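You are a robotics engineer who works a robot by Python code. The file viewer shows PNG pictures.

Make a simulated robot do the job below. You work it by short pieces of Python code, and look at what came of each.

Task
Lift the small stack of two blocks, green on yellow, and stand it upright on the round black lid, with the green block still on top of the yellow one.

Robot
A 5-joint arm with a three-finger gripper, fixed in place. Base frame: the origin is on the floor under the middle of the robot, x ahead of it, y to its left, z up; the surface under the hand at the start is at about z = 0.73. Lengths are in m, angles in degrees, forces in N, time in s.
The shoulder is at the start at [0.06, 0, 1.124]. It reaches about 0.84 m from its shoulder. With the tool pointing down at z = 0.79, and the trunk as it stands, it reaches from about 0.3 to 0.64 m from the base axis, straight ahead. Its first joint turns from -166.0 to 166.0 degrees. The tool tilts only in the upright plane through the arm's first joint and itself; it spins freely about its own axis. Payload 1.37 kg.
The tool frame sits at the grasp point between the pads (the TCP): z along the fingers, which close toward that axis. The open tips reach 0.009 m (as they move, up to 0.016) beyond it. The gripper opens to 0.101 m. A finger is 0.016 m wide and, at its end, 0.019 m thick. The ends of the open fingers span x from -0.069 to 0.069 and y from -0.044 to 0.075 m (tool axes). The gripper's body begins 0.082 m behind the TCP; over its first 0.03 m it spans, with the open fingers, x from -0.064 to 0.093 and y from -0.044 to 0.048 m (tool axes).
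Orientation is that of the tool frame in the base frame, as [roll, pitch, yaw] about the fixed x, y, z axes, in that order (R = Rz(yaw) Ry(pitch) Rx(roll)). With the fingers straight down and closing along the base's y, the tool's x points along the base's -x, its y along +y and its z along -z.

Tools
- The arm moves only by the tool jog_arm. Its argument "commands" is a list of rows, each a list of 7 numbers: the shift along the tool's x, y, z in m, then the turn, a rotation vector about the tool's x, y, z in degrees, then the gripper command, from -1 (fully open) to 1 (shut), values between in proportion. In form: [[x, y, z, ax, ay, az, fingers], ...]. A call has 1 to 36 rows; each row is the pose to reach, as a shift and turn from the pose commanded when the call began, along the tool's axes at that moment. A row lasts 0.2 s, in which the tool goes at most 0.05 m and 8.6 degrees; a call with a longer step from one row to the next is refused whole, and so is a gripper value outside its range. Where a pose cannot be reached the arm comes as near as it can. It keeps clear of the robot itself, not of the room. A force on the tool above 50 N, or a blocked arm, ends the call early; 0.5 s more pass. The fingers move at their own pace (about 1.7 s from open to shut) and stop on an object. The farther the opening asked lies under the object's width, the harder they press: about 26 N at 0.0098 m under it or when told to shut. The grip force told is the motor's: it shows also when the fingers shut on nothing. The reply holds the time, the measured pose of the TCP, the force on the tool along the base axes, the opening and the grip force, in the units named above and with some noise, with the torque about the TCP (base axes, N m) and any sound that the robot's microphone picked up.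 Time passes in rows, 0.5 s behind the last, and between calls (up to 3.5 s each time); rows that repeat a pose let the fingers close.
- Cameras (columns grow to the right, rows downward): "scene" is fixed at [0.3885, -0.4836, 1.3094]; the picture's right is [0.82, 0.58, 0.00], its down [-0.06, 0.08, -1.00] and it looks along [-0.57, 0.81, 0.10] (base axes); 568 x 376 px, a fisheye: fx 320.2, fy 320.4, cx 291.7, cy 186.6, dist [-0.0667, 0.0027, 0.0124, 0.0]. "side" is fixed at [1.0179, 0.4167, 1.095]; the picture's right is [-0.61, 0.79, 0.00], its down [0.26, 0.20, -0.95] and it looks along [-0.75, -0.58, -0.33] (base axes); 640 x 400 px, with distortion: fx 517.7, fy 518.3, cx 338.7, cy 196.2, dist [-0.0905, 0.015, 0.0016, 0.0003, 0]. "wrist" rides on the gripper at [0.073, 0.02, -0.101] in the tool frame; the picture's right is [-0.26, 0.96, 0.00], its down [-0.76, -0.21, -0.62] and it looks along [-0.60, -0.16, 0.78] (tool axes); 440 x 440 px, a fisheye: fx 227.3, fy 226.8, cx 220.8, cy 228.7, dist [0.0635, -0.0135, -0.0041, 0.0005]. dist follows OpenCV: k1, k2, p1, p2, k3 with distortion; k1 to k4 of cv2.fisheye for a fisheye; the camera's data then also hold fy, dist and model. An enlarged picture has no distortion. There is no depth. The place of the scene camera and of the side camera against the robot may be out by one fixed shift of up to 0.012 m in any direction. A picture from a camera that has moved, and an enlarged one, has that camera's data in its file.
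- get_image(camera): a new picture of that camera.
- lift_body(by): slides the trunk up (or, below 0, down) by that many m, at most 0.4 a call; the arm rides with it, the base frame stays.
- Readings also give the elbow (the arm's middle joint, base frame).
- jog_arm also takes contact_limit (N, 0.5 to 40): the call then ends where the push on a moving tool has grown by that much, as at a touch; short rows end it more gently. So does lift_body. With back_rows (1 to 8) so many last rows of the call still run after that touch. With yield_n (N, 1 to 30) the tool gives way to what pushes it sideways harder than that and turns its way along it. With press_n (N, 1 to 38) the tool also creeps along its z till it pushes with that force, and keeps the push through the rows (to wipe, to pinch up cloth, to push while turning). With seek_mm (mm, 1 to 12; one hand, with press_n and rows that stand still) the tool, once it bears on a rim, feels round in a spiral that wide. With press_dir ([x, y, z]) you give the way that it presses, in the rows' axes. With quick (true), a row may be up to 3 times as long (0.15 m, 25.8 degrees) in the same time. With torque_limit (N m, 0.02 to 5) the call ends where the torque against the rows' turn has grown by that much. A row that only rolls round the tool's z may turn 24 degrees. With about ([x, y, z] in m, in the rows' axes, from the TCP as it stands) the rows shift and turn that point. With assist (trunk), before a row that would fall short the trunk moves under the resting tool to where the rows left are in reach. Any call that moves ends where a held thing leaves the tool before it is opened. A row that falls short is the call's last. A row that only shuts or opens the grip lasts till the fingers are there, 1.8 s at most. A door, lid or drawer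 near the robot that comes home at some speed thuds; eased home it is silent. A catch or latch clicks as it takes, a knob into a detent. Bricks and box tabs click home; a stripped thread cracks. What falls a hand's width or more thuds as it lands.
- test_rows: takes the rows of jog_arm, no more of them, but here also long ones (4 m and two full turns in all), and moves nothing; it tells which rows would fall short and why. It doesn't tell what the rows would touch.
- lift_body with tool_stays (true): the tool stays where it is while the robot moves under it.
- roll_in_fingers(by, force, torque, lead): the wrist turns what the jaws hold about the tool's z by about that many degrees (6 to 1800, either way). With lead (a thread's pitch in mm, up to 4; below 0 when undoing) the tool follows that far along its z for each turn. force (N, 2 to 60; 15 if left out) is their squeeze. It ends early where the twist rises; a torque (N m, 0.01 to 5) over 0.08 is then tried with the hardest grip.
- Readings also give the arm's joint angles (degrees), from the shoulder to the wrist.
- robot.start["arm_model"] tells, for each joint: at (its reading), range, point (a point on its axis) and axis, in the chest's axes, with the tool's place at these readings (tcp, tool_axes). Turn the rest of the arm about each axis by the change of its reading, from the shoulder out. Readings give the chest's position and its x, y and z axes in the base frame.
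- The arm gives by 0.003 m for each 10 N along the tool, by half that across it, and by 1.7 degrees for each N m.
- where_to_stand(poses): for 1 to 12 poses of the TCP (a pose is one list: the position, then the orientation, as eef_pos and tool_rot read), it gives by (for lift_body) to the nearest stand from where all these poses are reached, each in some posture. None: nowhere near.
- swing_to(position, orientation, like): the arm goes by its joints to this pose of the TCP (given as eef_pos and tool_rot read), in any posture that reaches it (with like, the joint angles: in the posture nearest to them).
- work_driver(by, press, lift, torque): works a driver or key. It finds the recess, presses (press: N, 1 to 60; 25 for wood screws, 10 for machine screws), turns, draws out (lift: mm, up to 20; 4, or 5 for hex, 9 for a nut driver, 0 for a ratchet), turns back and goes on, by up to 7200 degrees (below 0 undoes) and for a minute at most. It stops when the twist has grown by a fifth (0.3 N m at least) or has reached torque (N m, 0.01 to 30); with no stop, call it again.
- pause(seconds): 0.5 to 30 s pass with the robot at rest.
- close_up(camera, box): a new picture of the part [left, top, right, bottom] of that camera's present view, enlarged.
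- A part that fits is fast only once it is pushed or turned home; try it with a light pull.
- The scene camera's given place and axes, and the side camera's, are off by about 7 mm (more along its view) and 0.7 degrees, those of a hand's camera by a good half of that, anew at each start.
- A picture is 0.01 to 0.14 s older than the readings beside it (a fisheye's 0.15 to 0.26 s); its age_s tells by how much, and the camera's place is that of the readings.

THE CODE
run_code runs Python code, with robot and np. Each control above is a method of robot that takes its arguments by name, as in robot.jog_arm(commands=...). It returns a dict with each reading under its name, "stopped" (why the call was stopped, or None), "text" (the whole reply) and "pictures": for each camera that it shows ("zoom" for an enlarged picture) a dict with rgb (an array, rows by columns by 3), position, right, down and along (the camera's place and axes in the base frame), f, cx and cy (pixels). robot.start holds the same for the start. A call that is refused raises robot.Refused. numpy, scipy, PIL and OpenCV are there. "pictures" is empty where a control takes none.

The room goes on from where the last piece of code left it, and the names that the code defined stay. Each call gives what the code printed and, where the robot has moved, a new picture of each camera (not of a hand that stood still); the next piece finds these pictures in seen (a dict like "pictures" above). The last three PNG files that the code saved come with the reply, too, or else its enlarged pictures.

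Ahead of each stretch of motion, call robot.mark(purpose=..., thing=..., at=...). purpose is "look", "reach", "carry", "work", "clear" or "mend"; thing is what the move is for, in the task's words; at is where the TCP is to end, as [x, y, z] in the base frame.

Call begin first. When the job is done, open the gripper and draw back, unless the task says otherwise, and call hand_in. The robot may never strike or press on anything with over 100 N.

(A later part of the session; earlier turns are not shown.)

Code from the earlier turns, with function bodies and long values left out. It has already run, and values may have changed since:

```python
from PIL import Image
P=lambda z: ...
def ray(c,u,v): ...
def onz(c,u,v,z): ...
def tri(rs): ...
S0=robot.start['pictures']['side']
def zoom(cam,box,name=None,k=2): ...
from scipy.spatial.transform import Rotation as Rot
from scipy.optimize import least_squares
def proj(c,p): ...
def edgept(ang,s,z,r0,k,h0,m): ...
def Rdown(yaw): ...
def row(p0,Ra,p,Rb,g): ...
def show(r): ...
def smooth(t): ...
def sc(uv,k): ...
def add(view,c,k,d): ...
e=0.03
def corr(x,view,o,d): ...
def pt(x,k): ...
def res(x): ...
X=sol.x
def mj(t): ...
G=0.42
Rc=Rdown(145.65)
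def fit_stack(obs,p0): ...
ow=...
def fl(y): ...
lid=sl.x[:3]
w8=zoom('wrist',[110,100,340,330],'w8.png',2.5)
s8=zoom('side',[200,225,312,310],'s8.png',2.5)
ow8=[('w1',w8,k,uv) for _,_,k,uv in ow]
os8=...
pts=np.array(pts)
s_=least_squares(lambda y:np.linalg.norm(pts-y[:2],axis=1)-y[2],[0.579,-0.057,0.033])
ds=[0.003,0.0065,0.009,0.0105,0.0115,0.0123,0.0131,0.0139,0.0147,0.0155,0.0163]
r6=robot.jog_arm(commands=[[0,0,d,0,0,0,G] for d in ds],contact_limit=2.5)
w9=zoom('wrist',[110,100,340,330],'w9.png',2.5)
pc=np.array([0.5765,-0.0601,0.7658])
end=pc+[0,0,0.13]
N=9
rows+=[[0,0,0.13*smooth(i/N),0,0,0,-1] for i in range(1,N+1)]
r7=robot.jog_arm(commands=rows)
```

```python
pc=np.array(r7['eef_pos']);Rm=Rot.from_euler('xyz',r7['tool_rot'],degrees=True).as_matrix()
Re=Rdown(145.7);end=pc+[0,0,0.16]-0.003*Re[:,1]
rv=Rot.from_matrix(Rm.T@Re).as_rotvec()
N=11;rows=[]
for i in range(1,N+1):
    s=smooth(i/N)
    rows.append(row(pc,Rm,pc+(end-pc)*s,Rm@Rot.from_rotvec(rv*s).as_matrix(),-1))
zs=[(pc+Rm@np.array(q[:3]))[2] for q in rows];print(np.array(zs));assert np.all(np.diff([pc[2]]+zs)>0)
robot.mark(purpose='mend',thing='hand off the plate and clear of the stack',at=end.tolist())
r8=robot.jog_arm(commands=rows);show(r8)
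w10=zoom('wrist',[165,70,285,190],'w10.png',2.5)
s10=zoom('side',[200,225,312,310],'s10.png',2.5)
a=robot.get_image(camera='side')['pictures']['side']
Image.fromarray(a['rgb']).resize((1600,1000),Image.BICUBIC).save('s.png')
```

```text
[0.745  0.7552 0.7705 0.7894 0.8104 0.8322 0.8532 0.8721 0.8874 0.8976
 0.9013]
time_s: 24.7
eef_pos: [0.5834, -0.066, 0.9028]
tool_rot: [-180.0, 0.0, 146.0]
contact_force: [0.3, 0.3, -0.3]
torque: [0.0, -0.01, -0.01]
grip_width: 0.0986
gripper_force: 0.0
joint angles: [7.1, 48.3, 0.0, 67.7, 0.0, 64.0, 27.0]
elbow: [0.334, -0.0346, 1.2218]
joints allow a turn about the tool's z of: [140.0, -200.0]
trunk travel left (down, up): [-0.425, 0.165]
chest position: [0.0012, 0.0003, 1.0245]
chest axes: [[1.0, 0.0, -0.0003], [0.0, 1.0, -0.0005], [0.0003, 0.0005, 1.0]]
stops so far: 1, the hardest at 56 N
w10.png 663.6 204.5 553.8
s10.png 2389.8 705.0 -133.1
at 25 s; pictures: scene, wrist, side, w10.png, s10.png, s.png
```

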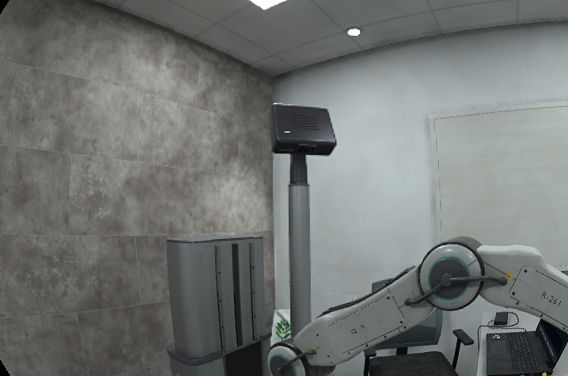

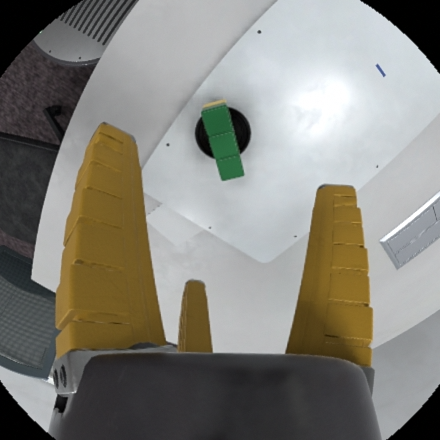

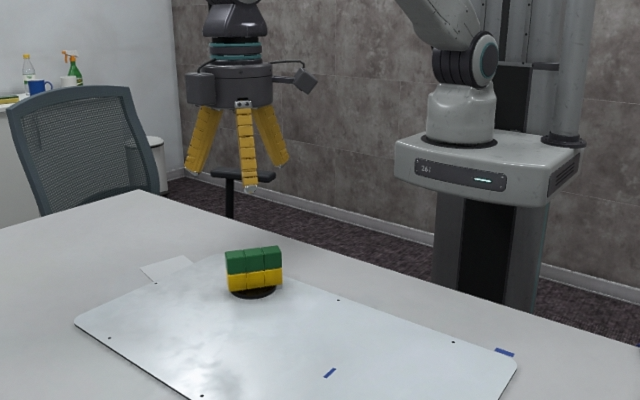

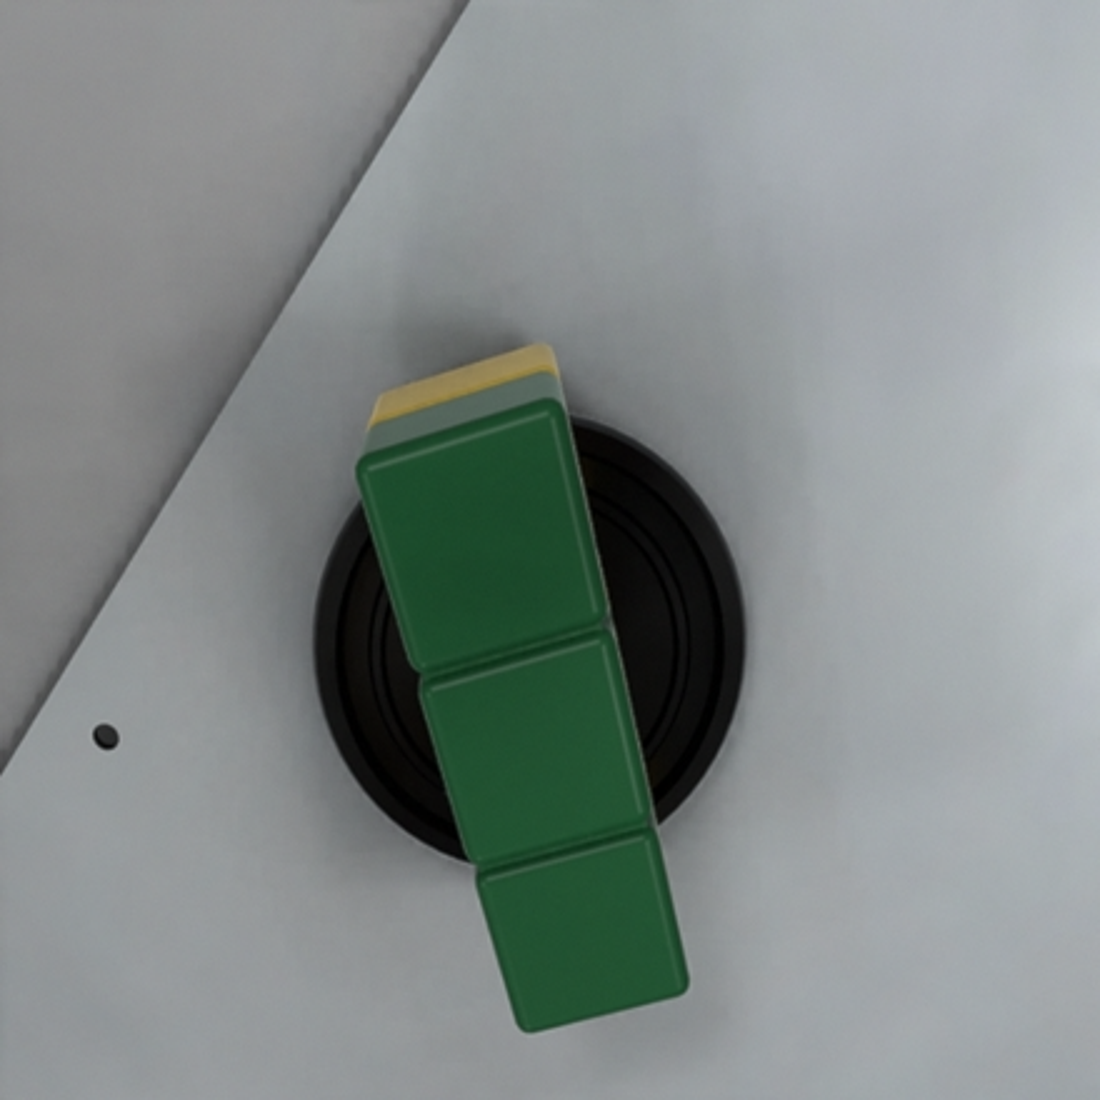

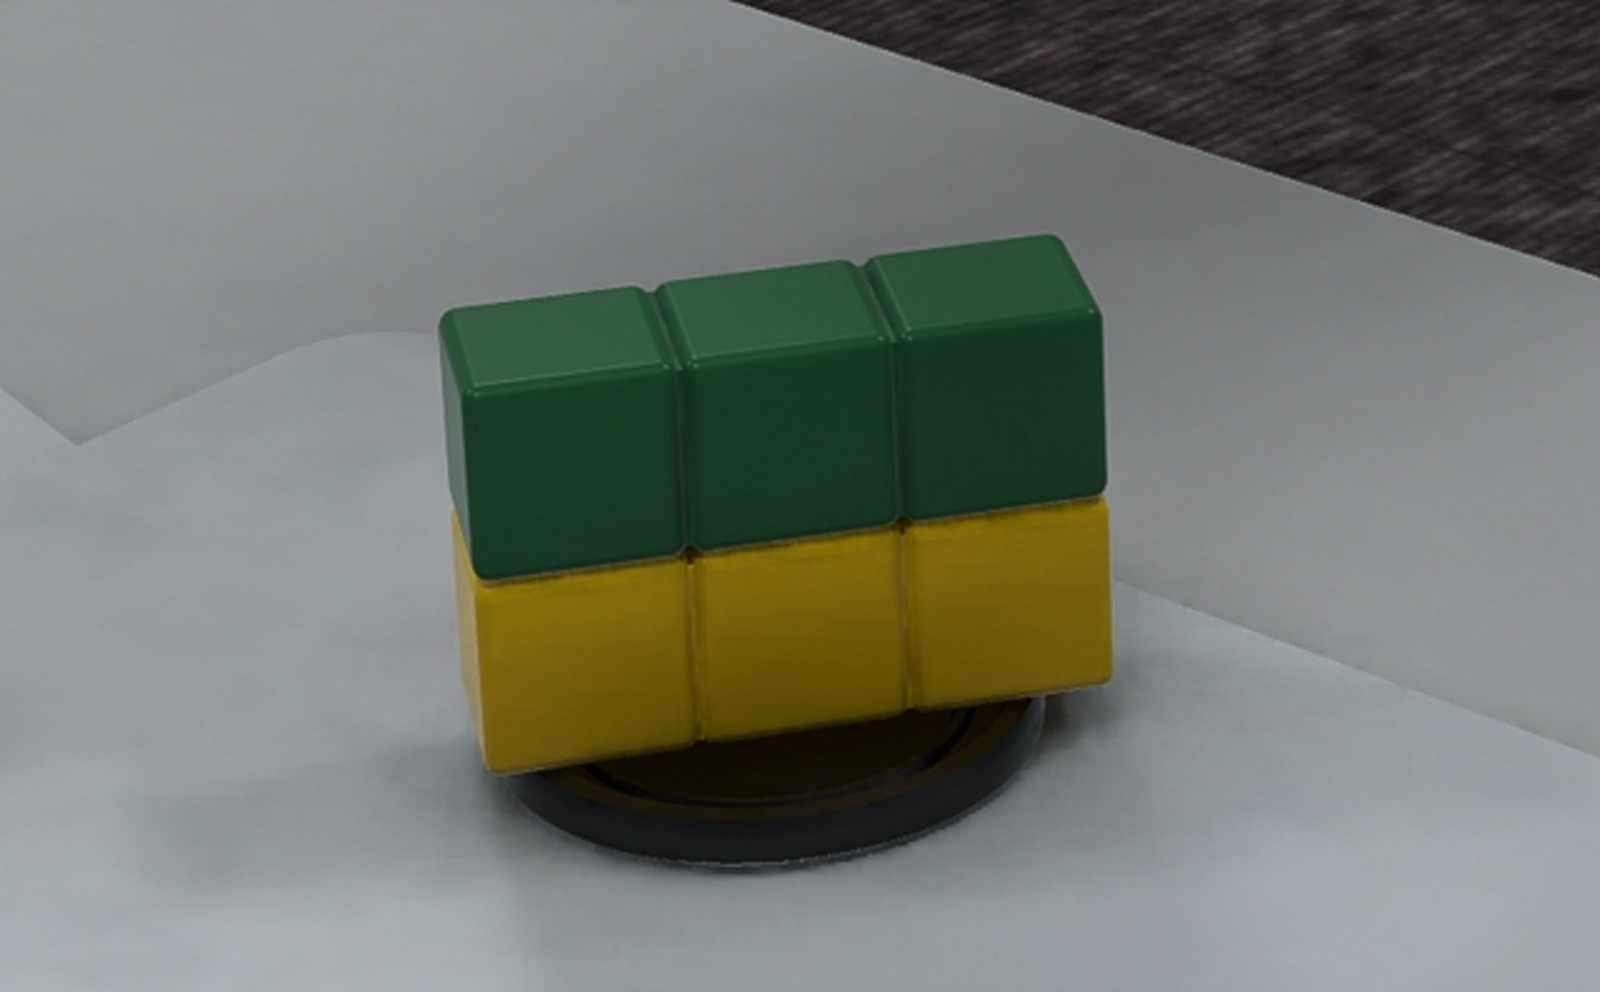

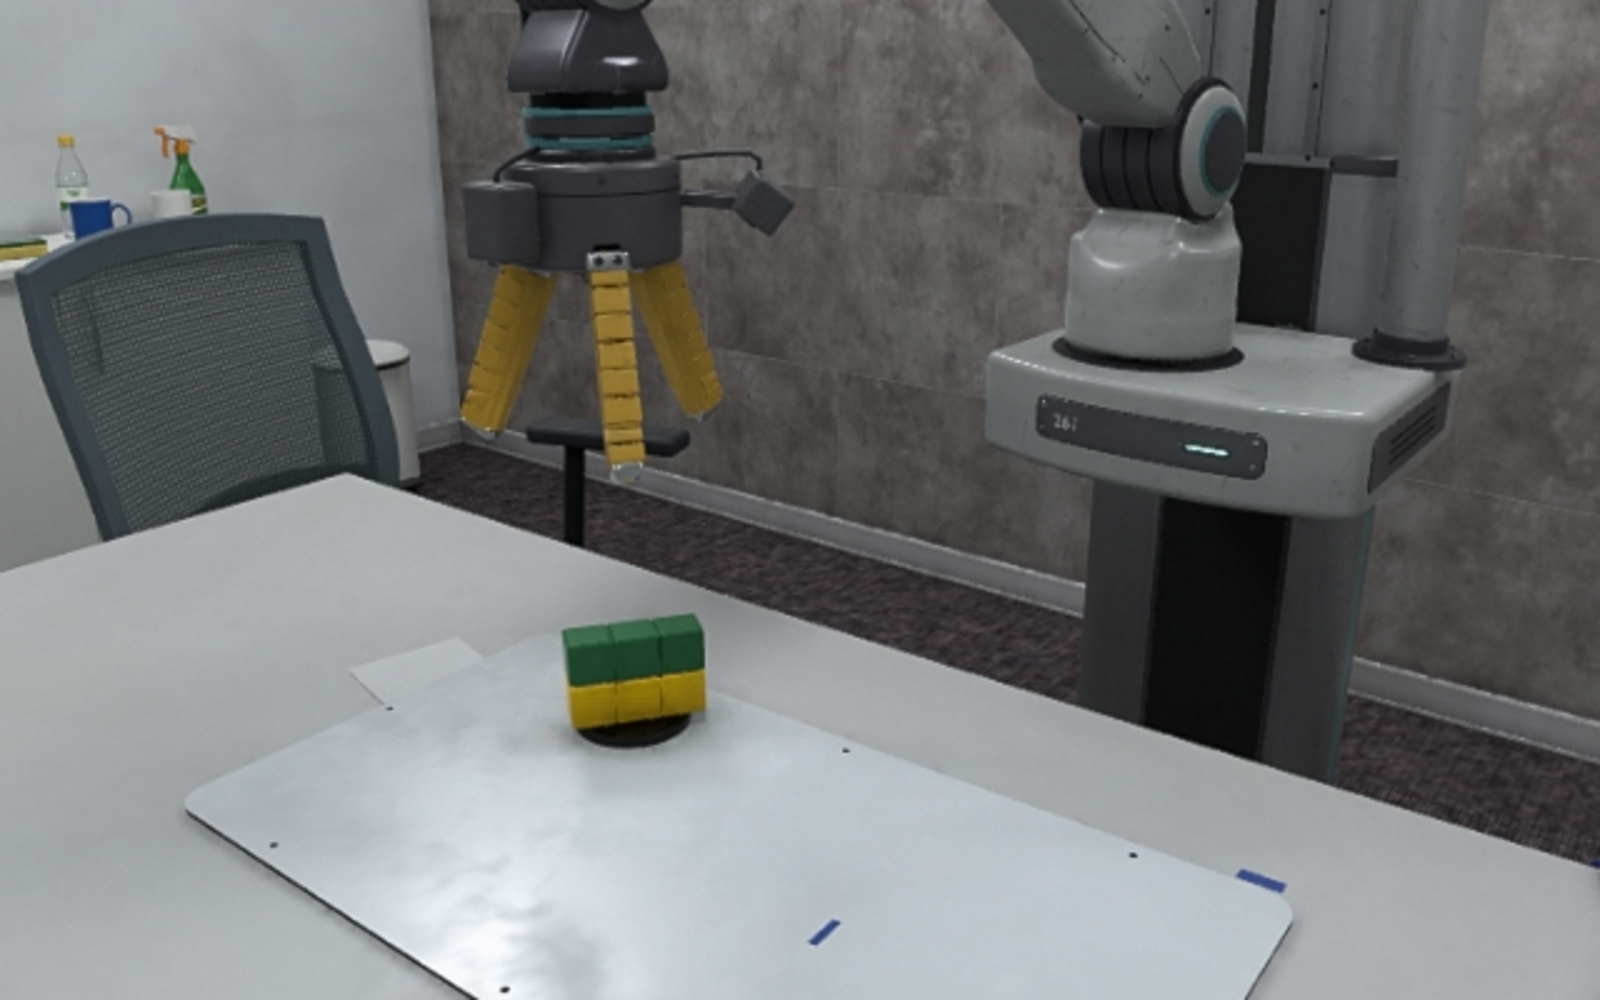

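```python
owf=[('w1',w10,k,uv) for k,uv in [((0.5,-0.5+e,2-e),(419,677)),((0.5,0.5-e,2-e),(609,621)),((-0.5,-0.5+e,2-e),(476,869)),((-0.5,0.5-e,2-e),(653,823)),((-1.5+e,-0.5+e,2-e),(523,1031)),((-1.5+e,0.5-e,2-e),(688,990)),((1.5-e,-0.5+e,2-e),(359,461)),((1.5-e,0.5-e,2-e),(559,401)),((1.5-e,-0.5+e,e),(381,395)),((1.5-e,0.5-e,e),(548,345))]]
osf=[('s',s10,k,uv) for k,uv in [((-1.5+e,0.5-e,e),(492,772)),((1.5-e,0.5-e,e),(1111,681)),((1.5-e,0.5-e,2-e),(1100,309)),((1.5-e,-0.5+e,2-e),(1056,236)),((-1.5+e,-0.5+e,2-e),(443,312)),((-0.5,0.5-e,1),(689,554)),((0.5,0.5-e,1),(902,524))]]
yb=fit_stack(owf+osf,np.array([0.58,-0.057,0.742]))
pts=[]
for uv in [(314,640),(360,502),(470,861),(660,822),(746,635),(680,475)]:
    o,d=corr(X,'w1',*ray(w10,*sc(uv,2.5)));pts.append((o+d*(0.7405-o[2])/d[2])[:2])
pts=np.array(pts);print('lid',least_squares(lambda y:np.linalg.norm(pts-y[:2],axis=1)-y[2],[0.579,-0.057,0.033]).x)
for u0,u1 in [((283,840),(273,845)),((1138,853),(1133,855)),((399,704),(390,708))]:
    print('plate shift',onz(S0,*sc(u1,2.5),0.735)-onz(S0,*sc(u0,2.5),0.735))
```

```text
stack [ 0.5824 -0.0563  0.7418] turn(tool axes) [-0.0863  0.1198 -0.0944] rms mm 0.27998057046900066
lid [ 0.5837 -0.0585  0.0326]
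plate shift [0.0054 0.0001 0.    ]
plate shift [ 0.0029 -0.0012  0.    ]
plate shift [0.0062 0.     0.    ]
at 25 s; pictures: none, as the robot has not moved
```

Request:
hand_in()

```text
Handed in.
```

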